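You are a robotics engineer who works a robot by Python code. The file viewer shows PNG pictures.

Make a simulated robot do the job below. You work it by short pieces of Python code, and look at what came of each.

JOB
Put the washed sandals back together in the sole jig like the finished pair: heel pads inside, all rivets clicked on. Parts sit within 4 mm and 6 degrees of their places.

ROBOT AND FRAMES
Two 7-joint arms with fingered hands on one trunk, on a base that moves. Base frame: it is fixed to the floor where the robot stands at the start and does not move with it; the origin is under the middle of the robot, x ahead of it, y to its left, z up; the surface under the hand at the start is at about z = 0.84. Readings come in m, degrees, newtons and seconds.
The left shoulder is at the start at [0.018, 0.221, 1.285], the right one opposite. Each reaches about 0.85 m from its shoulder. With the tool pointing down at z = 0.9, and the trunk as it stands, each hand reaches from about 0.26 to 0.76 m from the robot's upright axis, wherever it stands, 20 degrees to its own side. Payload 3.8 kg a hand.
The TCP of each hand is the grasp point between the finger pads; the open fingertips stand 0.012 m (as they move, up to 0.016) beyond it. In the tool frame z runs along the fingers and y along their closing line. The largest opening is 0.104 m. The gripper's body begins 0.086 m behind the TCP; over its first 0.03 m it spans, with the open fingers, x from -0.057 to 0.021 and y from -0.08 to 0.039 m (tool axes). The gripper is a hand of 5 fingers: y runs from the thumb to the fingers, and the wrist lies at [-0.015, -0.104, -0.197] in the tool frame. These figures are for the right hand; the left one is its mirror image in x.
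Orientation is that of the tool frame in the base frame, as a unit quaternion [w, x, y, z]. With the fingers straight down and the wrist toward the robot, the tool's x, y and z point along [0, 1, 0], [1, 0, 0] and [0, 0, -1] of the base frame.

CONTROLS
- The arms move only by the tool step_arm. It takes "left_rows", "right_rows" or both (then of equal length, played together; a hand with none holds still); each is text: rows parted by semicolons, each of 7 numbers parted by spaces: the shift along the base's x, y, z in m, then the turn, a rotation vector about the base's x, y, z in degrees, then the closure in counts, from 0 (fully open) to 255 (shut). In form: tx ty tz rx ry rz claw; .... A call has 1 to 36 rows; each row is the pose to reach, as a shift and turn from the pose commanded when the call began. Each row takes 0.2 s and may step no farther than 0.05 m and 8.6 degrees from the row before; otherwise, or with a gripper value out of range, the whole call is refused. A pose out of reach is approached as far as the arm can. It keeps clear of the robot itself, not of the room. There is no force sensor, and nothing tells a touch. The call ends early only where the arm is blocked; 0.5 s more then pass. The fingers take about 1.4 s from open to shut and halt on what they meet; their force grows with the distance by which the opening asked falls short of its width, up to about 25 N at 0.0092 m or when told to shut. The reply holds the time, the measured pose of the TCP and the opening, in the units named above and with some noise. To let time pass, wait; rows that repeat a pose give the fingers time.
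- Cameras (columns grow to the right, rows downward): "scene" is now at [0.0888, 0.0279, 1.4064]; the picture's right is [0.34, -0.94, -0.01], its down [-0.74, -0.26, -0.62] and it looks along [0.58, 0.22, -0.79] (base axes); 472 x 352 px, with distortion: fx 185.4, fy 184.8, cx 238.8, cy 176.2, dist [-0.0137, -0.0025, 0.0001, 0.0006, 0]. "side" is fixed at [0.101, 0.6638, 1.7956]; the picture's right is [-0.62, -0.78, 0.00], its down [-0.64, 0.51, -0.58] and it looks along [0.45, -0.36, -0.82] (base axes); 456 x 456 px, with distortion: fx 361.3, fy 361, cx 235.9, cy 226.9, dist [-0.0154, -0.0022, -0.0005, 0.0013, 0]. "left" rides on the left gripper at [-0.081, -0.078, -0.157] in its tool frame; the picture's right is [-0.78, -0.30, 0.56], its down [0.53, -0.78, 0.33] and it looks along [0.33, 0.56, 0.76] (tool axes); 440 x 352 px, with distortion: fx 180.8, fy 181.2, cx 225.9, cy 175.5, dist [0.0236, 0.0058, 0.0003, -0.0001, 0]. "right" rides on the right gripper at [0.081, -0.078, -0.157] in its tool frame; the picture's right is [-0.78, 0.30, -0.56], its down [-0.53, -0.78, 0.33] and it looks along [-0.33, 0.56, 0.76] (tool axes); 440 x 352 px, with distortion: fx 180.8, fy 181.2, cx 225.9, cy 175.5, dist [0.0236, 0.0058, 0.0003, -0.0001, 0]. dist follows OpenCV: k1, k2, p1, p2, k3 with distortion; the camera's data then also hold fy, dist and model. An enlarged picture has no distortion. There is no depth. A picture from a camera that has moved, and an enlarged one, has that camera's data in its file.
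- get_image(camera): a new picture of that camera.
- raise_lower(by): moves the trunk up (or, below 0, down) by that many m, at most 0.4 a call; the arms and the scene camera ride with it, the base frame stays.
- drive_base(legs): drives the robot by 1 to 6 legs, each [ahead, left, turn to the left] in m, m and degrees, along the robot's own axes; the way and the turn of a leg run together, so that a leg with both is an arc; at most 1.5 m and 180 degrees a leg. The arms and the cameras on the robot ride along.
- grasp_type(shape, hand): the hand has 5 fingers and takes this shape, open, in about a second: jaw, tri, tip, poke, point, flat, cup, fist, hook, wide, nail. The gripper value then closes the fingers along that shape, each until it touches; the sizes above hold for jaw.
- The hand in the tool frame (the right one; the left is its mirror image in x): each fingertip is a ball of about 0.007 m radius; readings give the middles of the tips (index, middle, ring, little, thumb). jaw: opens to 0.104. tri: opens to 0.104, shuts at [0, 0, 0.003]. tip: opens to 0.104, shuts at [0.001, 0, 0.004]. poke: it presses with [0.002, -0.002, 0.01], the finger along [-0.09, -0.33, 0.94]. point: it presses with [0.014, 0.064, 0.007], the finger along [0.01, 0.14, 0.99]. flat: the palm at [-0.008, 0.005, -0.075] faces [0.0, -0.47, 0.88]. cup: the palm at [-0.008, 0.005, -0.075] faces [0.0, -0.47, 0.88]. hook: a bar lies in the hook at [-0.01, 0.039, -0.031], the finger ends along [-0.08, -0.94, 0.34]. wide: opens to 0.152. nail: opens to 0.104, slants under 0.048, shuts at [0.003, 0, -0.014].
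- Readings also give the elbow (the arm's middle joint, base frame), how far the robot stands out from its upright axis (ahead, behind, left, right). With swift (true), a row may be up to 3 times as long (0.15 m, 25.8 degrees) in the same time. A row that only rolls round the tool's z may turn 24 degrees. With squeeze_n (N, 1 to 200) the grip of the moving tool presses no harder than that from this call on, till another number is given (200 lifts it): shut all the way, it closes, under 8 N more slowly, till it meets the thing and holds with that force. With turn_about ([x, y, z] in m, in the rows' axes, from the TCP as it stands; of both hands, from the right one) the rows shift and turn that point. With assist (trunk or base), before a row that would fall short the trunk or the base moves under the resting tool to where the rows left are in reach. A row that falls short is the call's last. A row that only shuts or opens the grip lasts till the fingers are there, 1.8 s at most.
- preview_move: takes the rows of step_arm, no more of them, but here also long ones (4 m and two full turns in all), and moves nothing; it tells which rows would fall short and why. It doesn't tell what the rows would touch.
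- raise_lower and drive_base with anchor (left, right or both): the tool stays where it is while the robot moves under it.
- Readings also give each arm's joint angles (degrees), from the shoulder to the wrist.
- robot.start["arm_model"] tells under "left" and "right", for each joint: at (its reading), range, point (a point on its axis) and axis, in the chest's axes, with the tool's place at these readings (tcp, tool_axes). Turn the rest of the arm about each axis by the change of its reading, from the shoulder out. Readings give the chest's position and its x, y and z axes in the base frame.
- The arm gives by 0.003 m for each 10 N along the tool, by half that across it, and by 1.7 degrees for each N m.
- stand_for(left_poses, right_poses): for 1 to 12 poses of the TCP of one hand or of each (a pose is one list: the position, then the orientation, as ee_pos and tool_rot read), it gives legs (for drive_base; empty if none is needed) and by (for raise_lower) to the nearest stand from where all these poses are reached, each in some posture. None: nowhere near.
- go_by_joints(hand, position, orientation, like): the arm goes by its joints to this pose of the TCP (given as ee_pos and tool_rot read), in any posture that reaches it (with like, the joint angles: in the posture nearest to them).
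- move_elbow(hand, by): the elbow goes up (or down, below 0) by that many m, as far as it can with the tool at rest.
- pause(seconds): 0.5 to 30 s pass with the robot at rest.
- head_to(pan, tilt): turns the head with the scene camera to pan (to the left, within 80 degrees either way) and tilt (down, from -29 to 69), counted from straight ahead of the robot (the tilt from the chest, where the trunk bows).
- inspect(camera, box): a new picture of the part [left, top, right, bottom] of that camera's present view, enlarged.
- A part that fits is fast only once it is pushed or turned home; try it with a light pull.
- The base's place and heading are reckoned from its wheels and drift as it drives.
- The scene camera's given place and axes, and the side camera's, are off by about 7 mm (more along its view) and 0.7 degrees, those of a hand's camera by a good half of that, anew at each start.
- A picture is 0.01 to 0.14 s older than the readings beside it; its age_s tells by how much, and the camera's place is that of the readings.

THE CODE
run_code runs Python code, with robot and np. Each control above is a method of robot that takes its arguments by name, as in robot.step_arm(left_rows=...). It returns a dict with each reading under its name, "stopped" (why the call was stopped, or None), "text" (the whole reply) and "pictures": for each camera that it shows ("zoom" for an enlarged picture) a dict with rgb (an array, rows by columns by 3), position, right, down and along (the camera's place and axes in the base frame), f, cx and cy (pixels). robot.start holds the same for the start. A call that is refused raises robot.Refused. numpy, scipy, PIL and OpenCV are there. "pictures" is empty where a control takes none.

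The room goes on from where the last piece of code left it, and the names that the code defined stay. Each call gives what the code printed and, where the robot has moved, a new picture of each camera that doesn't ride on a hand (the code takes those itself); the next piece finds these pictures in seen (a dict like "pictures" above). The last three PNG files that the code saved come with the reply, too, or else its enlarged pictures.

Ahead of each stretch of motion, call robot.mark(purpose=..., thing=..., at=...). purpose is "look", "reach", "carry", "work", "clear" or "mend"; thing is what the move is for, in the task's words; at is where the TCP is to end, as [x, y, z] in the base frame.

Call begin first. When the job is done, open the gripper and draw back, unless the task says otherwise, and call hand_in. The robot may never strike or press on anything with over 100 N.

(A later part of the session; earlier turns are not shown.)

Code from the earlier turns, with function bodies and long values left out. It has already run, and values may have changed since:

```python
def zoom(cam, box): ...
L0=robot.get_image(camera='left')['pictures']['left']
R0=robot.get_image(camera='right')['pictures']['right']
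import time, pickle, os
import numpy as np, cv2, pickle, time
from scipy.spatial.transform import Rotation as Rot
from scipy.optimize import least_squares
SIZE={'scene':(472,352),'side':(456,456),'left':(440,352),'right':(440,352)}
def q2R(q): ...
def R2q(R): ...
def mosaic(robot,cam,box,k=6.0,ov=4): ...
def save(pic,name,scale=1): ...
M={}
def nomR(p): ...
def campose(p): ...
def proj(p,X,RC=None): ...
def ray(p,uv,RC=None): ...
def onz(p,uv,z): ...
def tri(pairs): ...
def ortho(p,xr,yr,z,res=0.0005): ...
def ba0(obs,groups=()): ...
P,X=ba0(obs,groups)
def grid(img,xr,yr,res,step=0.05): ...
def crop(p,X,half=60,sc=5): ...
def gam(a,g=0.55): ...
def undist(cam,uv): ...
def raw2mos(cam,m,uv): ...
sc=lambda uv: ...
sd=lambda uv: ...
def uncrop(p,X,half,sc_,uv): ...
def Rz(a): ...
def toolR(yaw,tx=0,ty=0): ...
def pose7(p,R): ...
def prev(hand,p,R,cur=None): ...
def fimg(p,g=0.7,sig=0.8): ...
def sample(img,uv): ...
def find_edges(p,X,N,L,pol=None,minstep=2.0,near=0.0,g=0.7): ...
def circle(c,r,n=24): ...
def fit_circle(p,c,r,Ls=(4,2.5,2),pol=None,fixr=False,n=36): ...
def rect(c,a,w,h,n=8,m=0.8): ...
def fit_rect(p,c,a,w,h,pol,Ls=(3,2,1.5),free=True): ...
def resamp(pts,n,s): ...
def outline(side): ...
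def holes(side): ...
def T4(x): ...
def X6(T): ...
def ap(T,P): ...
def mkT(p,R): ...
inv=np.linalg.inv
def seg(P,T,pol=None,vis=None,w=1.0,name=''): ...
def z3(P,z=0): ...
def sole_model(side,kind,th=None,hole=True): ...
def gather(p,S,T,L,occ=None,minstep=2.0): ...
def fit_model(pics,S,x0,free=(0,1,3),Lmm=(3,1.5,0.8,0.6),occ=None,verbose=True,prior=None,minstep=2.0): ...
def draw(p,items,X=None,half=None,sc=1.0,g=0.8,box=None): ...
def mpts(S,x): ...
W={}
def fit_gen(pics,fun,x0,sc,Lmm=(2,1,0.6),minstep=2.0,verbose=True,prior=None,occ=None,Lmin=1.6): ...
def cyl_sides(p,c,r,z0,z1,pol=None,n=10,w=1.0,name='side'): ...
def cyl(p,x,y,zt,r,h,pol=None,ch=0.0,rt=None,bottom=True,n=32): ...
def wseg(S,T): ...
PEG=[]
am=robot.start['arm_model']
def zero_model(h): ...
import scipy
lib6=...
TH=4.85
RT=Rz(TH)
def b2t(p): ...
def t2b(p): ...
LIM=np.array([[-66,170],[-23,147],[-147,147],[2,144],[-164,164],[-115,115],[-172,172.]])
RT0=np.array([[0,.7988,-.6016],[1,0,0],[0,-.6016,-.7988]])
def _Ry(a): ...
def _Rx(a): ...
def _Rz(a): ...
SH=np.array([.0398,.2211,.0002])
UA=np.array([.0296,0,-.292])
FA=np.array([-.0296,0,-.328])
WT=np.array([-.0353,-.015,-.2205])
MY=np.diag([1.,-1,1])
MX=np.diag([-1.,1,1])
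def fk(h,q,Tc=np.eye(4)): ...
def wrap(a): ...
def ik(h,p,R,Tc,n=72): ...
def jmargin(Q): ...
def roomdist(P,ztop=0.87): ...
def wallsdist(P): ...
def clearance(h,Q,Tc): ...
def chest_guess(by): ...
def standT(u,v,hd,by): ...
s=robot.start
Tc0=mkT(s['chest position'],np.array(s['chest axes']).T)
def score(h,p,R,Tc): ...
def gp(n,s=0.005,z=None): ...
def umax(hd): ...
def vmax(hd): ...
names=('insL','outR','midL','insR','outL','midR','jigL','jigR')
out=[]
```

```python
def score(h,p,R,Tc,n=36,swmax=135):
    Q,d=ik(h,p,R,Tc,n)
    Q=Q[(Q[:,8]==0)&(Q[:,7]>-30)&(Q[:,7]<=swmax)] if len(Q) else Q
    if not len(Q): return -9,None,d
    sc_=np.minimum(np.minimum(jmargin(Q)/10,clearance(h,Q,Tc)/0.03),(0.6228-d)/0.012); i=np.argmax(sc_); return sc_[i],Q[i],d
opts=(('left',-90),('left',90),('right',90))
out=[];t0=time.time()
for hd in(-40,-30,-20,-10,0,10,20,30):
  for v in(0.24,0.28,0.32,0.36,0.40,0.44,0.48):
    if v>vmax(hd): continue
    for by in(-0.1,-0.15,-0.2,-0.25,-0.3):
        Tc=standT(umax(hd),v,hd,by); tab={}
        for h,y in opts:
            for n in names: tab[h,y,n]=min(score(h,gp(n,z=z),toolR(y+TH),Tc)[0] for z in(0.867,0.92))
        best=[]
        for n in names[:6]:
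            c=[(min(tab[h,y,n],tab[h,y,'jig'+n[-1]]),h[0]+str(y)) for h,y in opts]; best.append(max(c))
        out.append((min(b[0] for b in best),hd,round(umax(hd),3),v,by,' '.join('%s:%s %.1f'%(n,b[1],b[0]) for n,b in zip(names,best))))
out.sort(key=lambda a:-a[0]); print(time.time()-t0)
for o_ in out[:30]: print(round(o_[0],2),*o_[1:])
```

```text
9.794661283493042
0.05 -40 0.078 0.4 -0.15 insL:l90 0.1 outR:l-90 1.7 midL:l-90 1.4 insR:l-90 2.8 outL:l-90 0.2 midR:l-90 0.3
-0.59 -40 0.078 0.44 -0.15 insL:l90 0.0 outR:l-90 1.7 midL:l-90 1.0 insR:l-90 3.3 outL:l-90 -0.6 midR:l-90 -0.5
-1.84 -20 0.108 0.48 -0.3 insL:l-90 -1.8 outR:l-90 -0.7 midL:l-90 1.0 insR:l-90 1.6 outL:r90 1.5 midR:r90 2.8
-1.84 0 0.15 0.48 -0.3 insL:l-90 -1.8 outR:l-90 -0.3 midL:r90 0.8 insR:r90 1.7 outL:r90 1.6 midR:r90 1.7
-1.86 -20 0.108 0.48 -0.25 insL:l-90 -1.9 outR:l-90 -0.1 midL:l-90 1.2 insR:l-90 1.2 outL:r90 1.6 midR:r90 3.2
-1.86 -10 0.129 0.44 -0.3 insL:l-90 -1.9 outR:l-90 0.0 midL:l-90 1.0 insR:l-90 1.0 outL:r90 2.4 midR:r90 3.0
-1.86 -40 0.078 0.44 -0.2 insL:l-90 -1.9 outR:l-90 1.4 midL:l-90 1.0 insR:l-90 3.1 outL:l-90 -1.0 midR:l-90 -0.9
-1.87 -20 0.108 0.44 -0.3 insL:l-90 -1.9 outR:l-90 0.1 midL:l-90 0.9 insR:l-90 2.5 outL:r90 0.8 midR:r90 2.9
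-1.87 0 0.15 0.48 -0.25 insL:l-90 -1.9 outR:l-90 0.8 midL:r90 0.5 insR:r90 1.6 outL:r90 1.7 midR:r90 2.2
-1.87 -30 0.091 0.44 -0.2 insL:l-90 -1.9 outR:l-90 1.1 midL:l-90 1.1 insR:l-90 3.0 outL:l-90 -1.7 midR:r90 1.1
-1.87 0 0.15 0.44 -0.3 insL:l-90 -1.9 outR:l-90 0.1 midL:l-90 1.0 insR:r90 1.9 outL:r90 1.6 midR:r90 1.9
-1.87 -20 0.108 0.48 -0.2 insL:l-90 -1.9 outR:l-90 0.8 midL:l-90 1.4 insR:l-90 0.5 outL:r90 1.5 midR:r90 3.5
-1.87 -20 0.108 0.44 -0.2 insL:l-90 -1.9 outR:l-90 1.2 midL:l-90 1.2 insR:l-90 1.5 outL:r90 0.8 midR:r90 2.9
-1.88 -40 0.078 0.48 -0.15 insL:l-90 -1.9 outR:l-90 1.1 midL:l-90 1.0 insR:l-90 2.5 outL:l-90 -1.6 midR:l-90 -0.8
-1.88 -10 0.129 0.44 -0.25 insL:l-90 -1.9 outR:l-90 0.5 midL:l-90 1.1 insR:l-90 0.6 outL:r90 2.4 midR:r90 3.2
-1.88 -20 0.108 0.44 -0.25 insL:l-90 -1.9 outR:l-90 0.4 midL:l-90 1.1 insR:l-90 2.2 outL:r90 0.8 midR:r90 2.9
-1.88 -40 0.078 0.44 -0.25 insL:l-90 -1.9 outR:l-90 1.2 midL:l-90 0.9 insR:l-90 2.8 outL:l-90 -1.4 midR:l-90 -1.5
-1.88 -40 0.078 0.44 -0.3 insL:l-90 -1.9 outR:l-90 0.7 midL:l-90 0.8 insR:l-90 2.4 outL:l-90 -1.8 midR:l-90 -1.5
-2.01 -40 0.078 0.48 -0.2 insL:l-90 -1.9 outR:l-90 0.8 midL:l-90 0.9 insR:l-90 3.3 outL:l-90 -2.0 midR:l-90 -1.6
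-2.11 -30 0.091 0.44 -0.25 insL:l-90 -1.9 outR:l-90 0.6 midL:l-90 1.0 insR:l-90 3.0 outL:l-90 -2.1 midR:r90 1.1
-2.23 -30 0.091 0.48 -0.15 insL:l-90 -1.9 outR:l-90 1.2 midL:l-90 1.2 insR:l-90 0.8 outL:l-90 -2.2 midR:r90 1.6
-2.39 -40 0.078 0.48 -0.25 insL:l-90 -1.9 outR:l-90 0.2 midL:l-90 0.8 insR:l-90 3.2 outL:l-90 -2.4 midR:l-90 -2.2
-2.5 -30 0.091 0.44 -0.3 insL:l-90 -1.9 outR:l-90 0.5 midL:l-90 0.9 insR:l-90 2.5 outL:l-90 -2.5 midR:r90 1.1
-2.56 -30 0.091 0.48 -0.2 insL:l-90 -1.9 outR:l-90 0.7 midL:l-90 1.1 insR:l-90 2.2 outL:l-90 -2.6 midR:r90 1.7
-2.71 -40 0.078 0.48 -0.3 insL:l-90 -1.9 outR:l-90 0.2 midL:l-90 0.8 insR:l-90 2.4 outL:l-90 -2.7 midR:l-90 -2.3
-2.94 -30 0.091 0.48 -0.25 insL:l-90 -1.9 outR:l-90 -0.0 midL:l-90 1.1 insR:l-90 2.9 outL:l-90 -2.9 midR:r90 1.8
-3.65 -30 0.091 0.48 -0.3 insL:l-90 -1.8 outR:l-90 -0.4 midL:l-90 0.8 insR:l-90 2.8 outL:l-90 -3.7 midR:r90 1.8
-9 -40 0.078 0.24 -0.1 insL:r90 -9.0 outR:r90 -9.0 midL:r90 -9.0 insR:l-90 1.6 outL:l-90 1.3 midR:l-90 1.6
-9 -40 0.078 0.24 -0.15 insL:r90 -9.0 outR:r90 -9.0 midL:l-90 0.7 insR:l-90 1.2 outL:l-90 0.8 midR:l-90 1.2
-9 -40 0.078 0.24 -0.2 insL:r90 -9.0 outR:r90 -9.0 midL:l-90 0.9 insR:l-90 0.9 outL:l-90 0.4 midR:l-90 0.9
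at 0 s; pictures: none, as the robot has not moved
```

```python
def show(h,p,R,Tc,n=24):
    Q,d=ik(h,p,R,Tc,n); print('  d=%.3f'%d)
    for q in Q:
        if q[8]<2:
            f=fk(h,q[:7],Tc); c=clearance(h,q,Tc)
            if c>0: print('   ',q.round(0),'cl %.3f'%c,'E',b2t(f['E']).round(2))
for st in [(0.145,0.30,0,-0.25),(0.145,0.22,0,-0.15),(0.145,0.22,0,0.0)]:
    Tc=standT(*st); print(st)
    for n in('insL','jigL'):
        print(n); show('left',gp(n,z=0.89),toolR(90+TH),Tc)
```

```text
(0.145, 0.3, 0, -0.25)
insL
  d=0.582
    [ 124.  -16.  118.   53. -152.  -68.   68. -120.    0.] cl 0.052 E [0.51 0.46 1.11]
    [ 117.  -19.  102.   53. -136.  -71.   63. -105.    0.] cl 0.052 E [0.52 0.45 1.08]
    [ 110.  -19.   87.   53. -122.  -76.   59.  -90.    0.] cl 0.052 E [0.52 0.45 1.05]
    [ 103.  -18.   71.   53. -107.  -82.   56.  -75.    0.] cl 0.052 E [0.52 0.46 1.02]
    [ 96. -15.  56.  53. -94. -88.  55. -60.   0.] cl 0.036 E [0.52 0.47 1.  ]
    [ 91. -10.  41.  53. -80. -94.  55. -45.   0.] cl 0.019 E [0.52 0.49 0.97]
    [  87.   -4.   28.   53.  -66. -100.   57.  -30.    0.] cl 0.008 E [0.52 0.51 0.96]
    [  84.    2.   14.   53.  -52. -106.   60.  -15.    0.] cl 0.006 E [0.52 0.54 0.95]
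    [  83.    9.    1.   53.  -37. -110.   65.    0.    0.] cl 0.009 E [0.51 0.57 0.94]
    [  84.   16.  -12.   53.  -21. -113.   71.   15.    0.] cl 0.006 E [0.51 0.6  0.95]
    [  86.   23.  -26.   53.   -5. -114.   78.   30.    0.] cl 0.011 E [0.5  0.62 0.96]
    [  91.   28.  -42.   53.   12. -114.   85.   45.    0.] cl 0.023 E [0.5  0.64 0.98]
    [  97.   33.  -58.   53.   28. -112.   91.   60.    0.] cl 0.042 E [0.49 0.66 1.  ]
    [ 105.   36.  -76.   53.   44. -108.   96.   75.    0.] cl 0.052 E [0.49 0.67 1.03]
    [ 113.   36.  -94.   53.   58. -103.  100.   90.    0.] cl 0.052 E [0.49 0.67 1.06]
    [ 122.   35. -112.   53.   72.  -98.  103.  105.    0.] cl 0.052 E [0.48 0.66 1.09]
    [ 129.   31. -129.   53.   86.  -92.  104.  120.    0.] cl 0.052 E [0.48 0.65 1.11]
    [ 134.   26. -145.   53.  100.  -85.  104.  135.    0.] cl 0.052 E [0.48 0.63 1.14]
    [ 135.   -7.  146.   53.   -5.   65.  -99. -150.    1.] cl 0.052 E [0.5  0.5  1.15]
    [ 130.  -12.  132.   53.   12.   66. -105. -135.    1.] cl 0.052 E [0.51 0.48 1.13]
    [ 124.  -16.  118.   53.   28.   68. -112. -120.    1.] cl 0.052 E [0.51 0.46 1.11]
    [ 117.  -19.  102.   53.   44.   71. -117. -105.    1.] cl 0.052 E [0.52 0.45 1.08]
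    [ 110.  -19.   87.   53.   58.   76. -121.  -90.    1.] cl 0.052 E [0.52 0.45 1.05]
    [ 103.  -18.   71.   53.   73.   82. -124.  -75.    1.] cl 0.052 E [0.52 0.46 1.02]
    [  96.  -15.   56.   53.   86.   88. -125.  -60.    1.] cl 0.036 E [0.52 0.47 1.  ]
    [  91.  -10.   41.   53.  100.   94. -125.  -45.    1.] cl 0.019 E [0.52 0.49 0.97]
    [  87.   -4.   28.   53.  114.  100. -123.  -30.    1.] cl 0.008 E [0.52 0.51 0.96]
    [  84.    2.   14.   53.  128.  106. -120.  -15.    1.] cl 0.006 E [0.52 0.54 0.95]
    [  83.    9.    1.   53.  143.  110. -115.    0.    1.] cl 0.009 E [0.51 0.57 0.94]
    [  84.   16.  -12.   53.  159.  113. -109.   15.    1.] cl 0.006 E [0.51 0.6  0.95]
    [  97.   33.  -58.   53. -152.  112.  -89.   60.    1.] cl 0.042 E [0.49 0.66 1.  ]
    [ 105.   36.  -76.   53. -136.  108.  -84.   75.    1.] cl 0.052 E [0.49 0.67 1.03]
    [ 113.   36.  -94.   53. -122.  103.  -80.   90.    1.] cl 0.052 E [0.49 0.67 1.06]
    [ 122.   35. -112.   53. -108.   98.  -77.  105.    1.] cl 0.052 E [0.48 0.66 1.09]
    [ 129.   31. -129.   53.  -94.   92.  -76.  120.    1.] cl 0.052 E [0.48 0.65 1.11]
    [ 134.   26. -145.   53.  -80.   85.  -76.  135.    1.] cl 0.052 E [0.48 0.63 1.14]
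jigL
  d=0.436
    [ 169.  -12. -133.  102.  146.  -84.  154. -180.    0.] cl 0.155 E [0.38 0.44 1.27]
    [ 149.    2. -117.  102.  126. -100.  170.  150.    0.] cl 0.155 E [0.46 0.5  1.22]
    [ 159.   -5. -125.  102.  135.  -91.  163.  165.    0.] cl 0.155 E [0.42 0.47 1.25]
    [ 169.  -12. -133.  102.  -34.   84.  -26. -180.    1.] cl 0.155 E [0.38 0.44 1.27]
    [ 137.    6. -108.  102.  -63.  109.   -4.  135.    1.] cl 0.155 E [0.49 0.53 1.17]
    [ 149.    2. -117.  102.  -54.  100.  -10.  150.    1.] cl 0.155 E [0.46 0.5  1.22]
    [ 159.   -5. -125.  102.  -45.   91.  -17.  165.    1.] cl 0.155 E [0.42 0.47 1.25]
(0.145, 0.22, 0, -0.15)
insL
  d=0.626
jigL
  d=0.404
    [ 140.    5. -135.  110.  117.  -82.  168.  150.    0.] cl 0.155 E [0.44 0.44 1.3 ]
    [ 148.   -5. -142.  110.  128.  -72.  162.  165.    0.] cl 0.155 E [0.42 0.4  1.33]
    [ 118.   19. -115.  110.  -82.  104.   -5.  120.    1.] cl 0.155 E [0.48 0.51 1.21]
    [ 130.   13. -126.  110.  -73.   93.   -7.  135.    1.] cl 0.155 E [0.47 0.48 1.26]
    [ 140.    5. -135.  110.  -63.   82.  -12.  150.    1.] cl 0.155 E [0.44 0.44 1.3 ]
    [ 148.   -5. -142.  110.  -52.   72.  -18.  165.    1.] cl 0.155 E [0.42 0.4  1.33]
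(0.145, 0.22, 0, 0.0)
insL
  d=0.696
jigL
  d=0.482
    [  74.   18. -102.   90.   64. -109.  166.   90.    0.] cl 0.155 E [0.43 0.51 1.19]
    [  85.   15. -115.   90.   76.  -99.  169.  105.    0.] cl 0.155 E [0.45 0.49 1.24]
    [  95.    9. -128.   90.   87.  -89.  171.  120.    0.] cl 0.155 E [0.45 0.46 1.28]
    [ 103.    1. -138.   90.   98.  -79.  170.  135.    0.] cl 0.155 E [0.45 0.43 1.32]
    [  74.   18. -102.   90. -116.  109.  -14.   90.    1.] cl 0.155 E [0.43 0.51 1.19]
    [  85.   15. -115.   90. -104.   99.  -11.  105.    1.] cl 0.155 E [0.45 0.49 1.24]
    [  95.    9. -128.   90.  -93.   89.   -9.  120.    1.] cl 0.155 E [0.45 0.46 1.28]
    [ 103.    1. -138.   90.  -82.   79.  -10.  135.    1.] cl 0.155 E [0.45 0.43 1.32]
at 0 s; pictures: none, as the robot has not moved
```

```python
pickle.dump((W,X,PEG),open('/workdir/W0.pkl','wb'))
s=robot.start
MOUNT={}
for h,p in(('left',L0),('right',R0)):
    m=am[h]; Tt=Tc0@mkT(m['tcp'],np.array(m['tool_axes']).T); Tcam=mkT(p['position'],nomR(p))
    MOUNT[h]=inv(Tt)@Tcam; print(MOUNT[h])
M['left0f']=mosaic(robot,'left',[170,130,280,300]); M['right0f']=mosaic(robot,'right',[170,130,290,300])
ims=[]
for h in('left','right'):
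    p=M[h+'0f']; p['Rc'],p['Cc']=M[h+'0']['Rc'],M[h+'0']['Cc']
    Tt=mkT(p['position'],nomR(p))@inv(MOUNT[h]); tips=ap(Tt,s[h+'_fingertips']); its=[]
    for t in tips:
        v=t-p['Cc']; v/=np.linalg.norm(v); e1=np.cross(v,[0,0,1]); e1/=np.linalg.norm(e1); e2=np.cross(v,e1); a=np.linspace(0,2*np.pi,40)[:,None]
        its.append((t+0.007*(np.cos(a)*e1+np.sin(a)*e2),(255,0,0)))
    ims.append(draw(p,its,sc=1.2)[:1200])
save(np.hstack(ims),'a.png')
```

```text
[[-0.7761  0.5354  0.3333 -0.0819]
 [-0.2978 -0.777   0.5546 -0.0776]
 [ 0.5559  0.3312  0.7624 -0.1572]
 [ 0.      0.      0.      1.    ]]
[[-0.7755 -0.5354 -0.3347  0.0808]
 [ 0.2962 -0.7766  0.556  -0.0774]
 [-0.5576  0.3321  0.7608 -0.1577]
 [ 0.      0.      0.      1.    ]]
at 0 s; pictures: a.png
```

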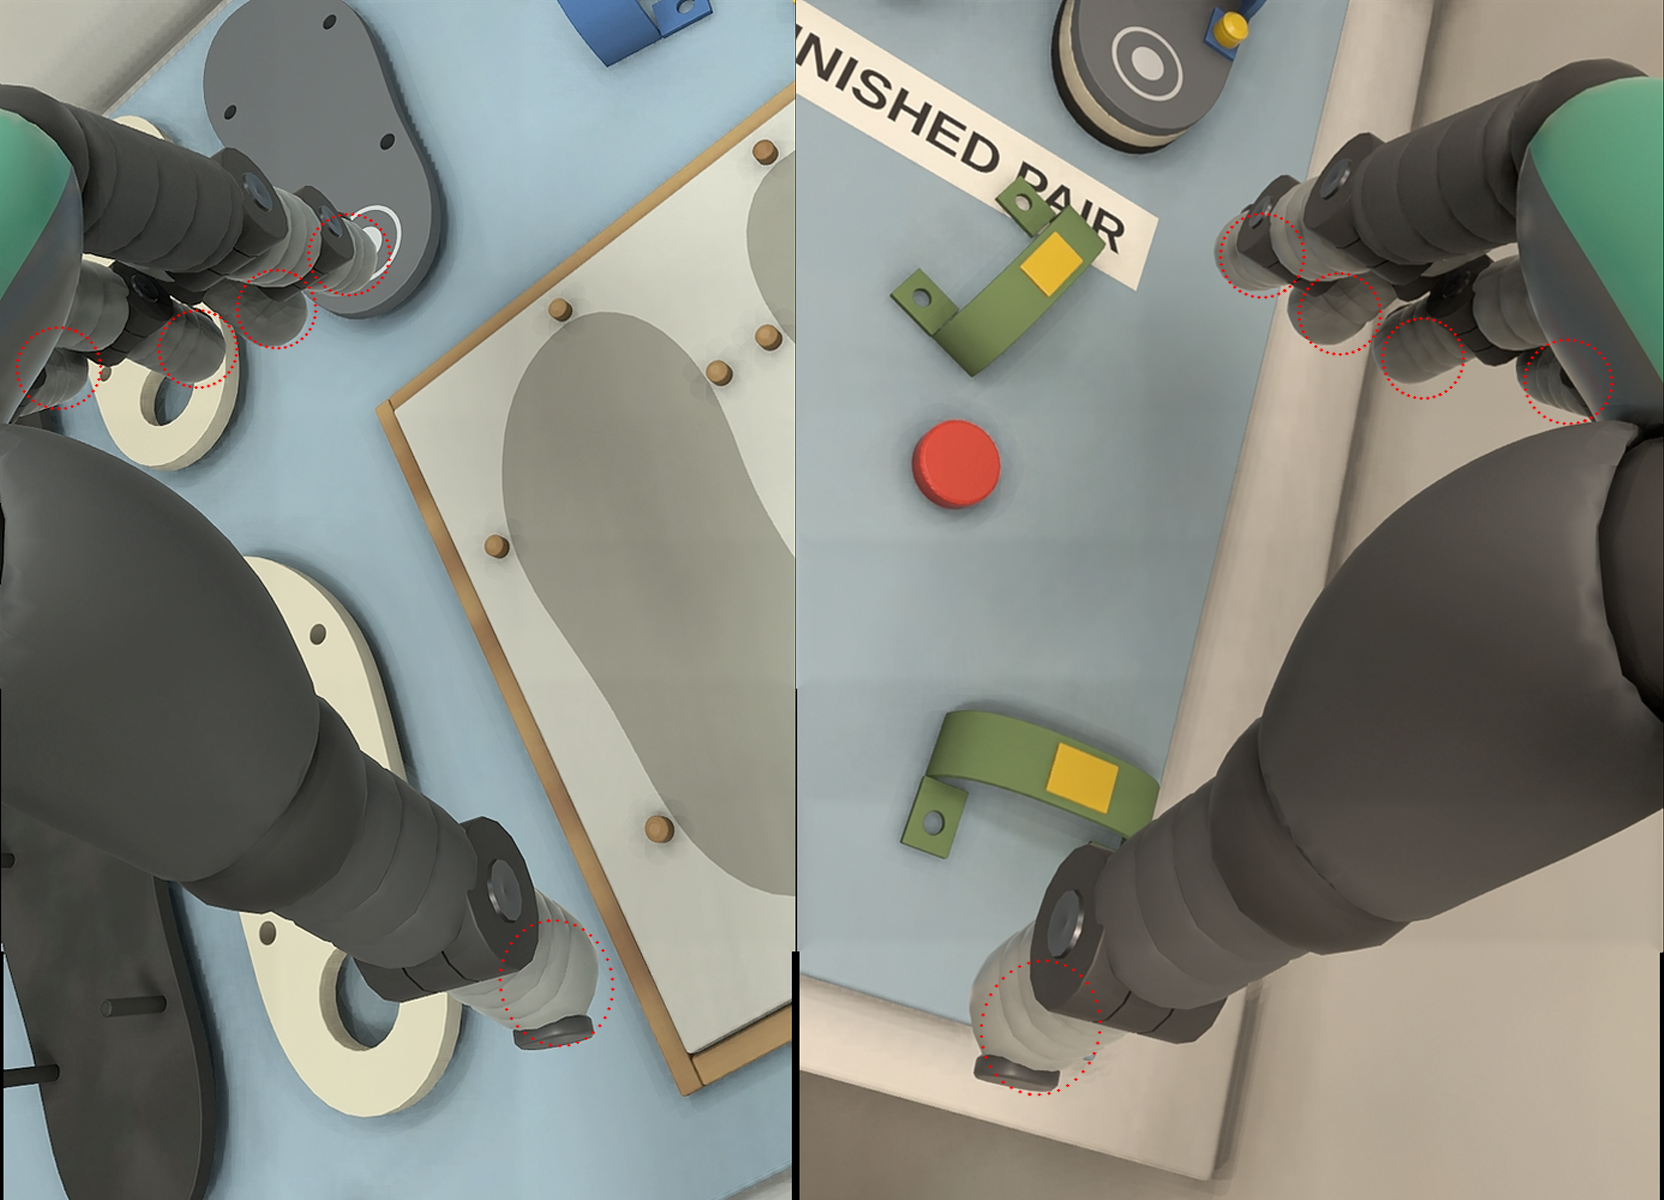

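```python
lib7=r'''
def leg_to(cur,tgt):
    """cur, tgt: x, y, heading in the base frame"""
    th=wrap(tgt[2]-cur[2]); d=Rz(-cur[2]-th/2)[:2,:2]@(np.array(tgt[:2])-cur[:2]); t=np.radians(th)
    k=1 if abs(t)<1e-6 else (t/2)/np.sin(t/2)
    return [float(d[0]*k),float(d[1]*k),float(th)]
def note_read(r):
    global ST
    if 'left_ee_pos' in r or 'right_ee_pos' in r:
        ST=dict(ST); ST.update({k:v for k,v in r.items() if k!='pictures'})
        e={k:v for k,v in r.items() if k!='pictures'}
        for h in('left','right'):
            p=robot.get_image(camera=h)['pictures'][h]; CAMT[h]=mkT(p['position'],nomR(p)); e['cam_'+h]=CAMT[h]; LAST[h]=p
        LOG.append(e)
    if r.get('stopped'): print('STOPPED:',r['stopped'])
    return r
def tool(h): return CAMT[h]@inv(MOUNT[h])
def chest(): return mkT(ST['chest position'],np.array(ST['chest axes']).T)
def ypr(R):
    """yaw and the lean about tool x, y, as toolR takes them"""
    f=lambda x:Rot.from_matrix(toolR(*x).T@R).as_rotvec()
    y0=np.degrees(np.arctan2(R[1,1],R[0,1])); return least_squares(f,[y0,0,0]).x
def brief(hs=('left','right')):
    for h in hs:
        T=tool(h); q=np.array(ST[h+'_joint angles'])
        print(h,'p',(T[:3,3]*1000).round(1),'ypr',ypr(T[:3,:3]).round(2),'w %.1f'%(ST[h+'_grip_width']*1000),ST[h+'_shape'],'q',q.round(0),'E',b2t(ST[h+'_elbow']).round(3),'cl %.3f'%clearance(h,q,chest()))
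    print('t',ST['t'],'base',ST['robot x, y, heading'],'chest',ST['chest position'],'out',ST['stands out'])
'''
open('/workdir/lib7.py','w').write(lib7); exec(lib7)
Rm=(MOUNT['right'][:3,:3]+MX@MOUNT['left'][:3,:3]@MX)/2; u_,s_,vt_=np.linalg.svd(Rm); Rm=u_@vt_
MOUNT={'right':mkT([0.0812,-0.0776,-0.1574],Rm),'left':mkT([-0.0812,-0.0776,-0.1574],MX@Rm@MX)}
ST={};CAMT={};LAST={};LOG=[]
note_read(robot.start); brief()
tg=np.r_[t2b([0.13,0.27,0])[:2],TH]
leg=leg_to(np.array([0,0,0.]),tg); print(tg,leg)
robot.mark(purpose='reach',thing='left outsole',at=[float(v) for v in gp('outL',0.015)])
r=note_read(robot.drive_base(legs=[leg])); print(r['text']); brief()
```

```text
left p [ 479.9  322.6 1110.7] ypr [-0.02  0.05 -0.04] w 103.6 jaw q [  26.   38.    2.  116.   38. -100.   14.] E [0.174 0.387 1.087] cl 0.244
right p [ 477.   -74.9 1130.7] ypr [-0.03 -0.05 -0.04] w 103.9 jaw q [  40.    4.  -25.  116.    4. -115.   27.] E [ 0.2   -0.242  1.07 ] cl 0.002
t 0.0 base [0.0004, 0.0007, 0.1] chest [-0.0226, 0.0004, 1.286] out [0.557, 0.316, 0.474, 0.307]
[0.1067 0.28   4.85  ] [0.11849482268220747, 0.2753409105369344, 4.849999999999994]
t: 2.5
left_ee_pos: [0.5644, 0.6335, 1.1104]
left_tool_rot: [0.0, 0.679, 0.734, 0.0]
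left_grip_width: 0.1036
left_shape: jaw
left_fingertips: [[-0.0064, 0.0581, 0.0024], [0.0116, 0.0592, 0.0041], [0.0278, 0.0596, 0.0007], [0.0428, 0.0572, -0.0194], [0.0009, -0.0586, 0.0025]]
left_joint angles: [26.0, 37.8, 2.5, 116.5, 38.0, -99.9, 14.2]
left_elbow: [0.2204, 0.6798, 1.0846]
right_ee_pos: [0.5922, 0.2361, 1.1305]
right_tool_rot: [0.0, 0.679, 0.734, -0.001]
right_grip_width: 0.1039
right_shape: jaw
right_fingertips: [[0.0071, 0.0588, 0.003], [-0.011, 0.0591, 0.0038], [-0.0277, 0.0591, 0.0004], [-0.0435, 0.0568, -0.019], [0.0003, -0.0592, 0.0029]]
right_joint angles: [39.5, 3.6, -25.0, 115.8, 4.0, -115.1, 26.7]
right_elbow: [0.3465, 0.0608, 1.0694]
trunk travel left (down, up): [-0.357, 0.1]
robot x, y, heading: [0.1098, 0.2697, 4.3]
stands out: [0.558, 0.379, 0.475, 0.333]
chest position: [0.0889, 0.2716, 1.2864]
chest axes: [[0.9966, 0.0773, -0.0283], [-0.0774, 0.997, -0.0014], [0.0282, 0.0036, 0.9996]]
head pan, tilt: [19.9, 50.3]
left p [ 564.5  633.1 1109.6] ypr [ 4.44 -0.02 -0.12] w 103.6 jaw q [  26.   38.    2.  116.   38. -100.   14.] E [0.277 0.659 1.085] cl 0.087
right p [ 591.9  235.2 1129.7] ypr [ 4.32 -0.02 -0.12] w 103.9 jaw q [  40.    4.  -25.  116.    4. -115.   27.] E [0.35  0.031 1.069] cl 0.154
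t 2.5 base [0.1098, 0.2697, 4.3] chest [0.0889, 0.2716, 1.2864] out [0.558, 0.379, 0.475, 0.333]
at 2 s; pictures: scene, side
```

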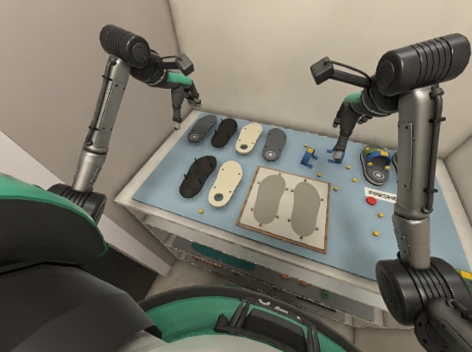

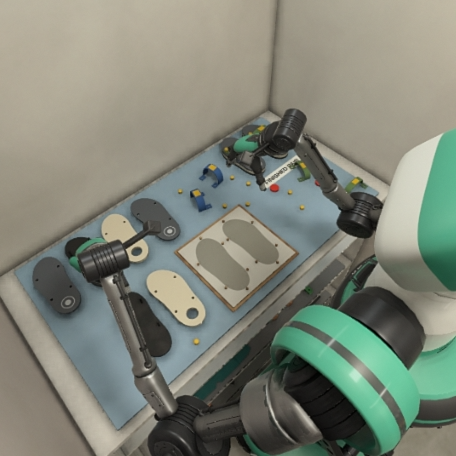

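```python
lib8=r'''
PLUS=lambda x: mkT(x[3:6],Rot.from_rotvec(x[:3]).as_matrix())
def Dmat(d): return mkT([0.6+d[0],0.3+d[1],0],Rz(np.degrees(d[2])))@mkT([-0.6,-0.3,0],np.eye(3))
def nomT(p): return mkT(p['position'],nomR(p))
def setpose(p):
    T=nomT(p)@PLUS(CAL['E'][p['cam']])
    if p['cam']!='side': T=Dmat(CAL['D'][p['stand']])@T
    p['Rc'],p['Cc']=T[:3,:3],T[:3,3]; return p
def wtool(h): return Dmat(CAL['D'][STAND])@tool(h)
def rawbox(cam,pts,pad=6):
    p=robot.get_image(camera=cam)['pictures'][cam]; p['cam']=cam; p['stand']=STAND; setpose(p)
    pts=np.atleast_2d(pts); Y=(pts-p['Cc'])@p['Rc']; Y=Y[Y[:,2]>0.02]; n=Y[:,:2]/Y[:,2:]; n=np.clip(n,-1.5,1.5); r2=(n**2).sum(1,keepdims=True); d=p['dist']
    uv=n*(1+d[0]*r2+d[1]*r2*r2)*[p['f'],p['fy']]+[p['cx'],p['cy']]; Wd,Hd=SIZE[cam]
    return [int(np.clip(uv[:,0].min()-pad,0,Wd-2)),int(np.clip(uv[:,1].min()-pad,0,Hd-2)),int(np.clip(uv[:,0].max()+pad,2,Wd)),int(np.clip(uv[:,1].max()+pad,2,Hd))]
def shot(cam,pts=None,box=None,k=6,pad=6):
    p=mosaic(robot,cam,box if box is not None else rawbox(cam,pts,pad),k); p['stand']=STAND
    if cam in('left','right'): p['tips']=np.array(ST[cam+'_fingertips'])
    p['hands']={h:(tool(h),np.array(ST[h+'_fingertips']),np.array(ST[h+'_elbow'])) for h in('left','right')}
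    return setpose(p)
def tbox(u0,u1,v0,v1,z0=0.85,z1=0.9,n=5):
    return t2b([[u,v,z] for u in np.linspace(u0,u1,n) for v in np.linspace(v0,v1,n) for z in(z0,z1)])
def caps_of(p):
    """rough capsules of hands and forearms in world axes, for hiding model points"""
    if 'hands' not in p: return []
    D=Dmat(CAL['D'][p['stand']]); out=[]
    for h,(T,tips,E) in p['hands'].items():
        T=D@T; sx=1 if h=='right' else -1; f=lambda a: ap(T,np.array(a)*[sx,1,1]); tp=ap(T,tips)
        for i,x in enumerate((0.008,-0.011,-0.028,-0.044)):
            kn=f([x,0.022,-0.085]); mid=(kn+tp[i])/2+T[:3,1]*0.016
            out+=[(kn,mid,0.012),(mid,tp[i],0.0105)]
        b=f([-0.004,-0.035,-0.10]); mid=b*0.5+tp[4]*0.5-T[:3,1]*0.008
        out+=[(b,mid,0.02),(mid,tp[4],0.0115)]
        w=f([-.015,-.104,-.197])
        out+=[(f([0,0.005,-0.095]),f([-0.005,-0.06,-0.14]),0.024),(f([-0.035,0.005,-0.095]),f([-0.025,-0.06,-0.14]),0.024)]
        if p['cam']!=h: out+=[(f([-.015,-.07,-.15]),w,0.055),(w,ap(D,E),0.05),(f([.081,-.078,-.165]),f([0,-.08,-.17]),0.024)]
    return out
def occ_hands(p,Pw):
    if '_caps' not in p: p['_caps']=caps_of(p)
    C=campose(p)[1]; m=np.zeros(len(Pw),bool); d=Pw-C; L=np.linalg.norm(d,axis=1); d=d/L[:,None]
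    for a,b,r in p['_caps']:
        for t in np.linspace(0,1,max(2,int(np.linalg.norm(b-a)/r*2)+1)):
            c=a+t*(b-a)-C; s=d@c; m|=(s>0)&(s<L+0.3*r)&(c@c-s*s<r*r)
    return m
def collect(p,names,L,step=2):
    out={}
    for n in names:
        o=OBJ[n]; ppm=p['f']/np.linalg.norm(campose(p)[1]-o['x'][:3])/1000
        g=gather(p,o['S'],T4(o['x']),max(L*ppm,1.6),occ_hands,2.5)
        if g is not None and len(g[0])>8: out[n]=[a[::(step if len(g[0])>100 else 1)] for a in g[:4]]
    return out
def locate(pics,names,Ls=(12,8,5,3,1.5,0.8),verbose=True):
    """find the present stand's odometry error"""
    d=np.array(CAL['D'][STAND],float)
    for L in Ls:
        for p in pics: setpose(p); p.pop('_caps',None)
        Dd=[]
        for p in pics:
            c=collect(p,names,L)
            if c: Dd.append((p,np.vstack([ap(T4(OBJ[n]['x']),g[0]) for n,g in c.items()]),np.vstack([g[1] for g in c.values()]),np.vstack([g[2] for g in c.values()])))
        def res(y,sp=False):
            r=[]
            for p,Pw,q,n in Dd:
                T=Dmat(y)@nomT(p)@PLUS(CAL['E'][p['cam']]); r.append(((proj(p,Pw,(T[:3,:3],T[:3,3]))-q)*n).sum(1))
            return r if sp else np.concatenate(r)
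        s=least_squares(res,d,loss='cauchy',f_scale=max(0.7,0.4*L),x_scale=[1e-3,1e-3,2e-3]); d=s.x; CAL['D'][STAND]=d
    for p in pics: setpose(p); p.pop('_caps',None)
    if verbose: print('D',(d[:2]*1000).round(2),np.degrees(d[2]).round(3),[(a[0]['cam'],len(r),round(float(np.median(abs(r))),2)) for a,r in zip(Dd,res(d,True))])
def bundle(Ls=(1.5,0.8),recollect=None,verbose=True):
    cams=['scene','side','left','right']
    for L in Ls:
        for p in BAP:
            if recollect is None or any(p is a for a in recollect) or 'cor' not in p:
                if 'rgb' in p: setpose(p); p.pop('_caps',None); p['cor']=collect(p,p['names'],L,3)
        on=sorted({n for p in BAP for n in p['cor']}); st=sorted({p['stand'] for p in BAP}-{0})
        x0=np.concatenate([np.concatenate([CAL['E'][c] for c in cams]),np.ravel([CAL['D'][s] for s in st]),np.ravel([OBJ[n]['x'][:4] for n in on]),[CAL['k']]])
        i1=24;i2=i1+3*len(st); xi=x0.copy()
        PP=[]
        for p in BAP:
            if p['cor']: PP.append((p,nomT(p),np.concatenate([np.full(len(g[0]),on.index(n)) for n,g in p['cor'].items()]),*[np.concatenate([g[j] for g in p['cor'].values()]) for j in range(4)]))
        def res(x,sp=False):
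            E={c:PLUS(x[6*i:6*i+6]) for i,c in enumerate(cams)}; D={s:Dmat(x[i1+3*i:i1+3*i+3]) for i,s in enumerate(st)}; D[0]=np.eye(4)
            O=x[i2:-1].reshape(-1,4); cs,sn=np.cos(np.radians(O[:,3])),np.sin(np.radians(O[:,3])); k=x[-1]; r=[]
            for p,Tn,oi,Pl,q,n,w in PP:
                T=Tn@E[p['cam']]
                if p['cam']!='side': T=D[p['stand']]@T
                Pw=O[oi,:3]+k*np.c_[cs[oi]*Pl[:,0]-sn[oi]*Pl[:,1],sn[oi]*Pl[:,0]+cs[oi]*Pl[:,1],Pl[:,2]]
                r.append(((proj(p,Pw,(T[:3,:3],T[:3,3]))-q)*n).sum(1))
            if sp: return r
            r=[np.sign(a)*np.sqrt(np.log1p((a/(0.5*pp[0].get('fs',1)))**2))*pp[6]*0.4 for a,pp in zip(r,PP)]
            for i,c in enumerate(cams):
                s=0.55 if c in('left','right') else 1
                r+=[x[6*i:6*i+3]/np.radians(0.45*s),x[6*i+3:6*i+6]/(0.0045*s)]
            r.append(((O-xi[i2:-1].reshape(-1,4))/[0.02,0.02,0.02,1.0]).ravel()); r.append([(k-1)/0.01])
            for g in ZGROUPS:
                z=np.array([O[on.index(n),2] for n in g if n in on])
                if len(z)>1: r.append((z-z.mean())/0.0001)
            return np.concatenate(r)
        sc=np.r_[np.tile([2e-3]*3+[1e-3]*3,4),np.tile([1e-3,1e-3,2e-3],len(st)),np.tile([1e-3,1e-3,1e-3,.3],len(on)),1e-3]
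        s=least_squares(res,x0,x_scale=sc,max_nfev=14); x=s.x
        for i,c in enumerate(cams): CAL['E'][c]=x[6*i:6*i+6]
        for i,a in enumerate(st): CAL['D'][a]=x[i1+3*i:i1+3*i+3]
        for i,n in enumerate(on): OBJ[n]['x']=np.r_[x[i2+4*i:i2+4*i+4],0,0]
        CAL['k']=x[-1]
    for p in BAP: setpose(p); p.pop('_caps',None)
    if verbose:
        sd=np.sqrt(np.diag(np.linalg.inv(s.jac.T@s.jac)))
        for i,c in enumerate(cams): print(c,np.degrees(x[6*i:6*i+3]).round(2),(x[6*i+3:6*i+6]*1000).round(2),'sd',(sd[6*i+3:6*i+6]*1000).round(2))
        for a in st: print('D',a,(CAL['D'][a][:2]*1000).round(2),np.degrees(CAL['D'][a][2]).round(3))
        print('k',round(CAL['k'],4),'sd z',(sd[i2+2]*1000).round(2),[(pp[0]['cam'],len(r),round(float(np.median(abs(r))),2)) for pp,r in zip(PP,res(x,True))])
def showobj(ns=None):
    for n in ns or OBJ: print(n,np.r_[OBJ[n]['x'][:3]*1000,OBJ[n]['x'][3]].round(2))
'''
open('/workdir/lib8.py','w').write(lib8); exec(lib8)
CAL={'E':{},'D':{0:np.zeros(3)},'k':1.0}
for c in('scene','side','left','right'):
    p=M[c+'0']; T=inv(nomT(p))@mkT(p['Cc'],p['Rc']); CAL['E'][c]=np.r_[Rot.from_matrix(T[:3,:3]).as_rotvec(),T[:3,3]]; p['stand']=0
    e=LOG[0]; p['hands']={h:(e['cam_'+h]@inv(MOUNT[h]),np.array(e[h+'_fingertips']),np.array(e[h+'_elbow'])) for h in('left','right')}
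OBJ={}
for n in('insL','insR','midL','midR','outL','outR'): OBJ[n]=dict(x=W[n].copy(),S=[s for s in sole_model(n[-1],n[:3]) if s['name']!='outf'])
for n in('jigL','jigR'): OBJ[n]=dict(x=W[n].copy(),S=sole_model(n[-1],'print'))
for n,a in dict(b1p=-10.8,b2p=14.0,g1p=-15.6,g2p=94.5,f1p=95,f2p=95).items():
    OBJ[n]=dict(x=np.r_[X[n],a,0,0],S=[seg(*rect(np.zeros(3),0,0.024,0.016 if n[0]=='g' else 0.02,10),pol=[-1,-.6,.6])])
for n in('logoF1','logoF2'): OBJ[n]=dict(x=np.r_[X[n],0,0,0],S=[seg(*circle([0,0,0],0.00815,36),pol=[-1,-1,-1])])
OBJ['label']=dict(x=np.r_[np.mean([X[k] for k in('lFL','lFR','lNL','lNR')],0),4.85,0,0],S=[])
x,e,k=fit_rect(M['right0'],OBJ['label']['x'][:3],np.radians(4.85),0.0385,0.2,[-1,-.5,-.2]); print(x,e,k)
OBJ['label']['S']=[seg(*rect(np.zeros(3),0,x[3],x[4],16),pol=[-1,-.5,-.2])]
for n in ['r%d'%i for i in range(1,9)]:
    OBJ[n]=dict(x=np.r_[W[n][:3],0,0,0],S=[seg(*circle([0,0,-0.002],0.00675,32),pol=[-.6,0,1],vis='back',w=.5)])
ZGROUPS=[['insL','insR'],['midL','midR'],['outL','outR'],['jigL','jigR'],['b1p','b2p'],['g1p','g2p'],['f1p','f2p'],['logoF1','logoF2'],['r%d'%i for i in range(1,9)]]
LM=[n for n in OBJ if n[0]!='r']
BAP=[M[c+'0'] for c in('scene','side','left','right')]
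for p in BAP: p['names']=list(LM)
STAND=1; CAL['D'][1]=np.zeros(3)
t0=time.time()
tb=tbox(0.42,0.98,-0.25,0.78)
P1=[shot('scene',tb,k=5),shot('left',tb,k=4),shot('right',tb,k=4)]; sd1=shot('side',tbox(0.42,0.98,-0.25,0.5),k=5)
print(time.time()-t0)
locate(P1[:1],LM); locate(P1,LM,Ls=(3,1.5,1))
save(draw(P1[0],[(mpts(OBJ[n]['S'],OBJ[n]['x']),(255,0,0)) for n in LM]),'a.png')
save(draw(P1[1],[(mpts(OBJ[n]['S'],OBJ[n]['x']),(255,0,0)) for n in LM]),'b.png')
save(draw(P1[2],[(mpts(OBJ[n]['S'],OBJ[n]['x']),(255,0,0)) for n in LM]),'c.png')
```

```text
[ 0.7296 -0.047   0.0851  0.0402  0.2008] 0.021537595346871805 46
35.294318199157715
D [-0.64  5.66] 0.281 [('scene', 1130, 0.13)]
D [-0.4   5.76] 0.369 [('scene', 1130, 0.26), ('left', 519, 1.21), ('right', 840, 0.39)]
at 2 s; pictures: a.png, b.png, c.png
```

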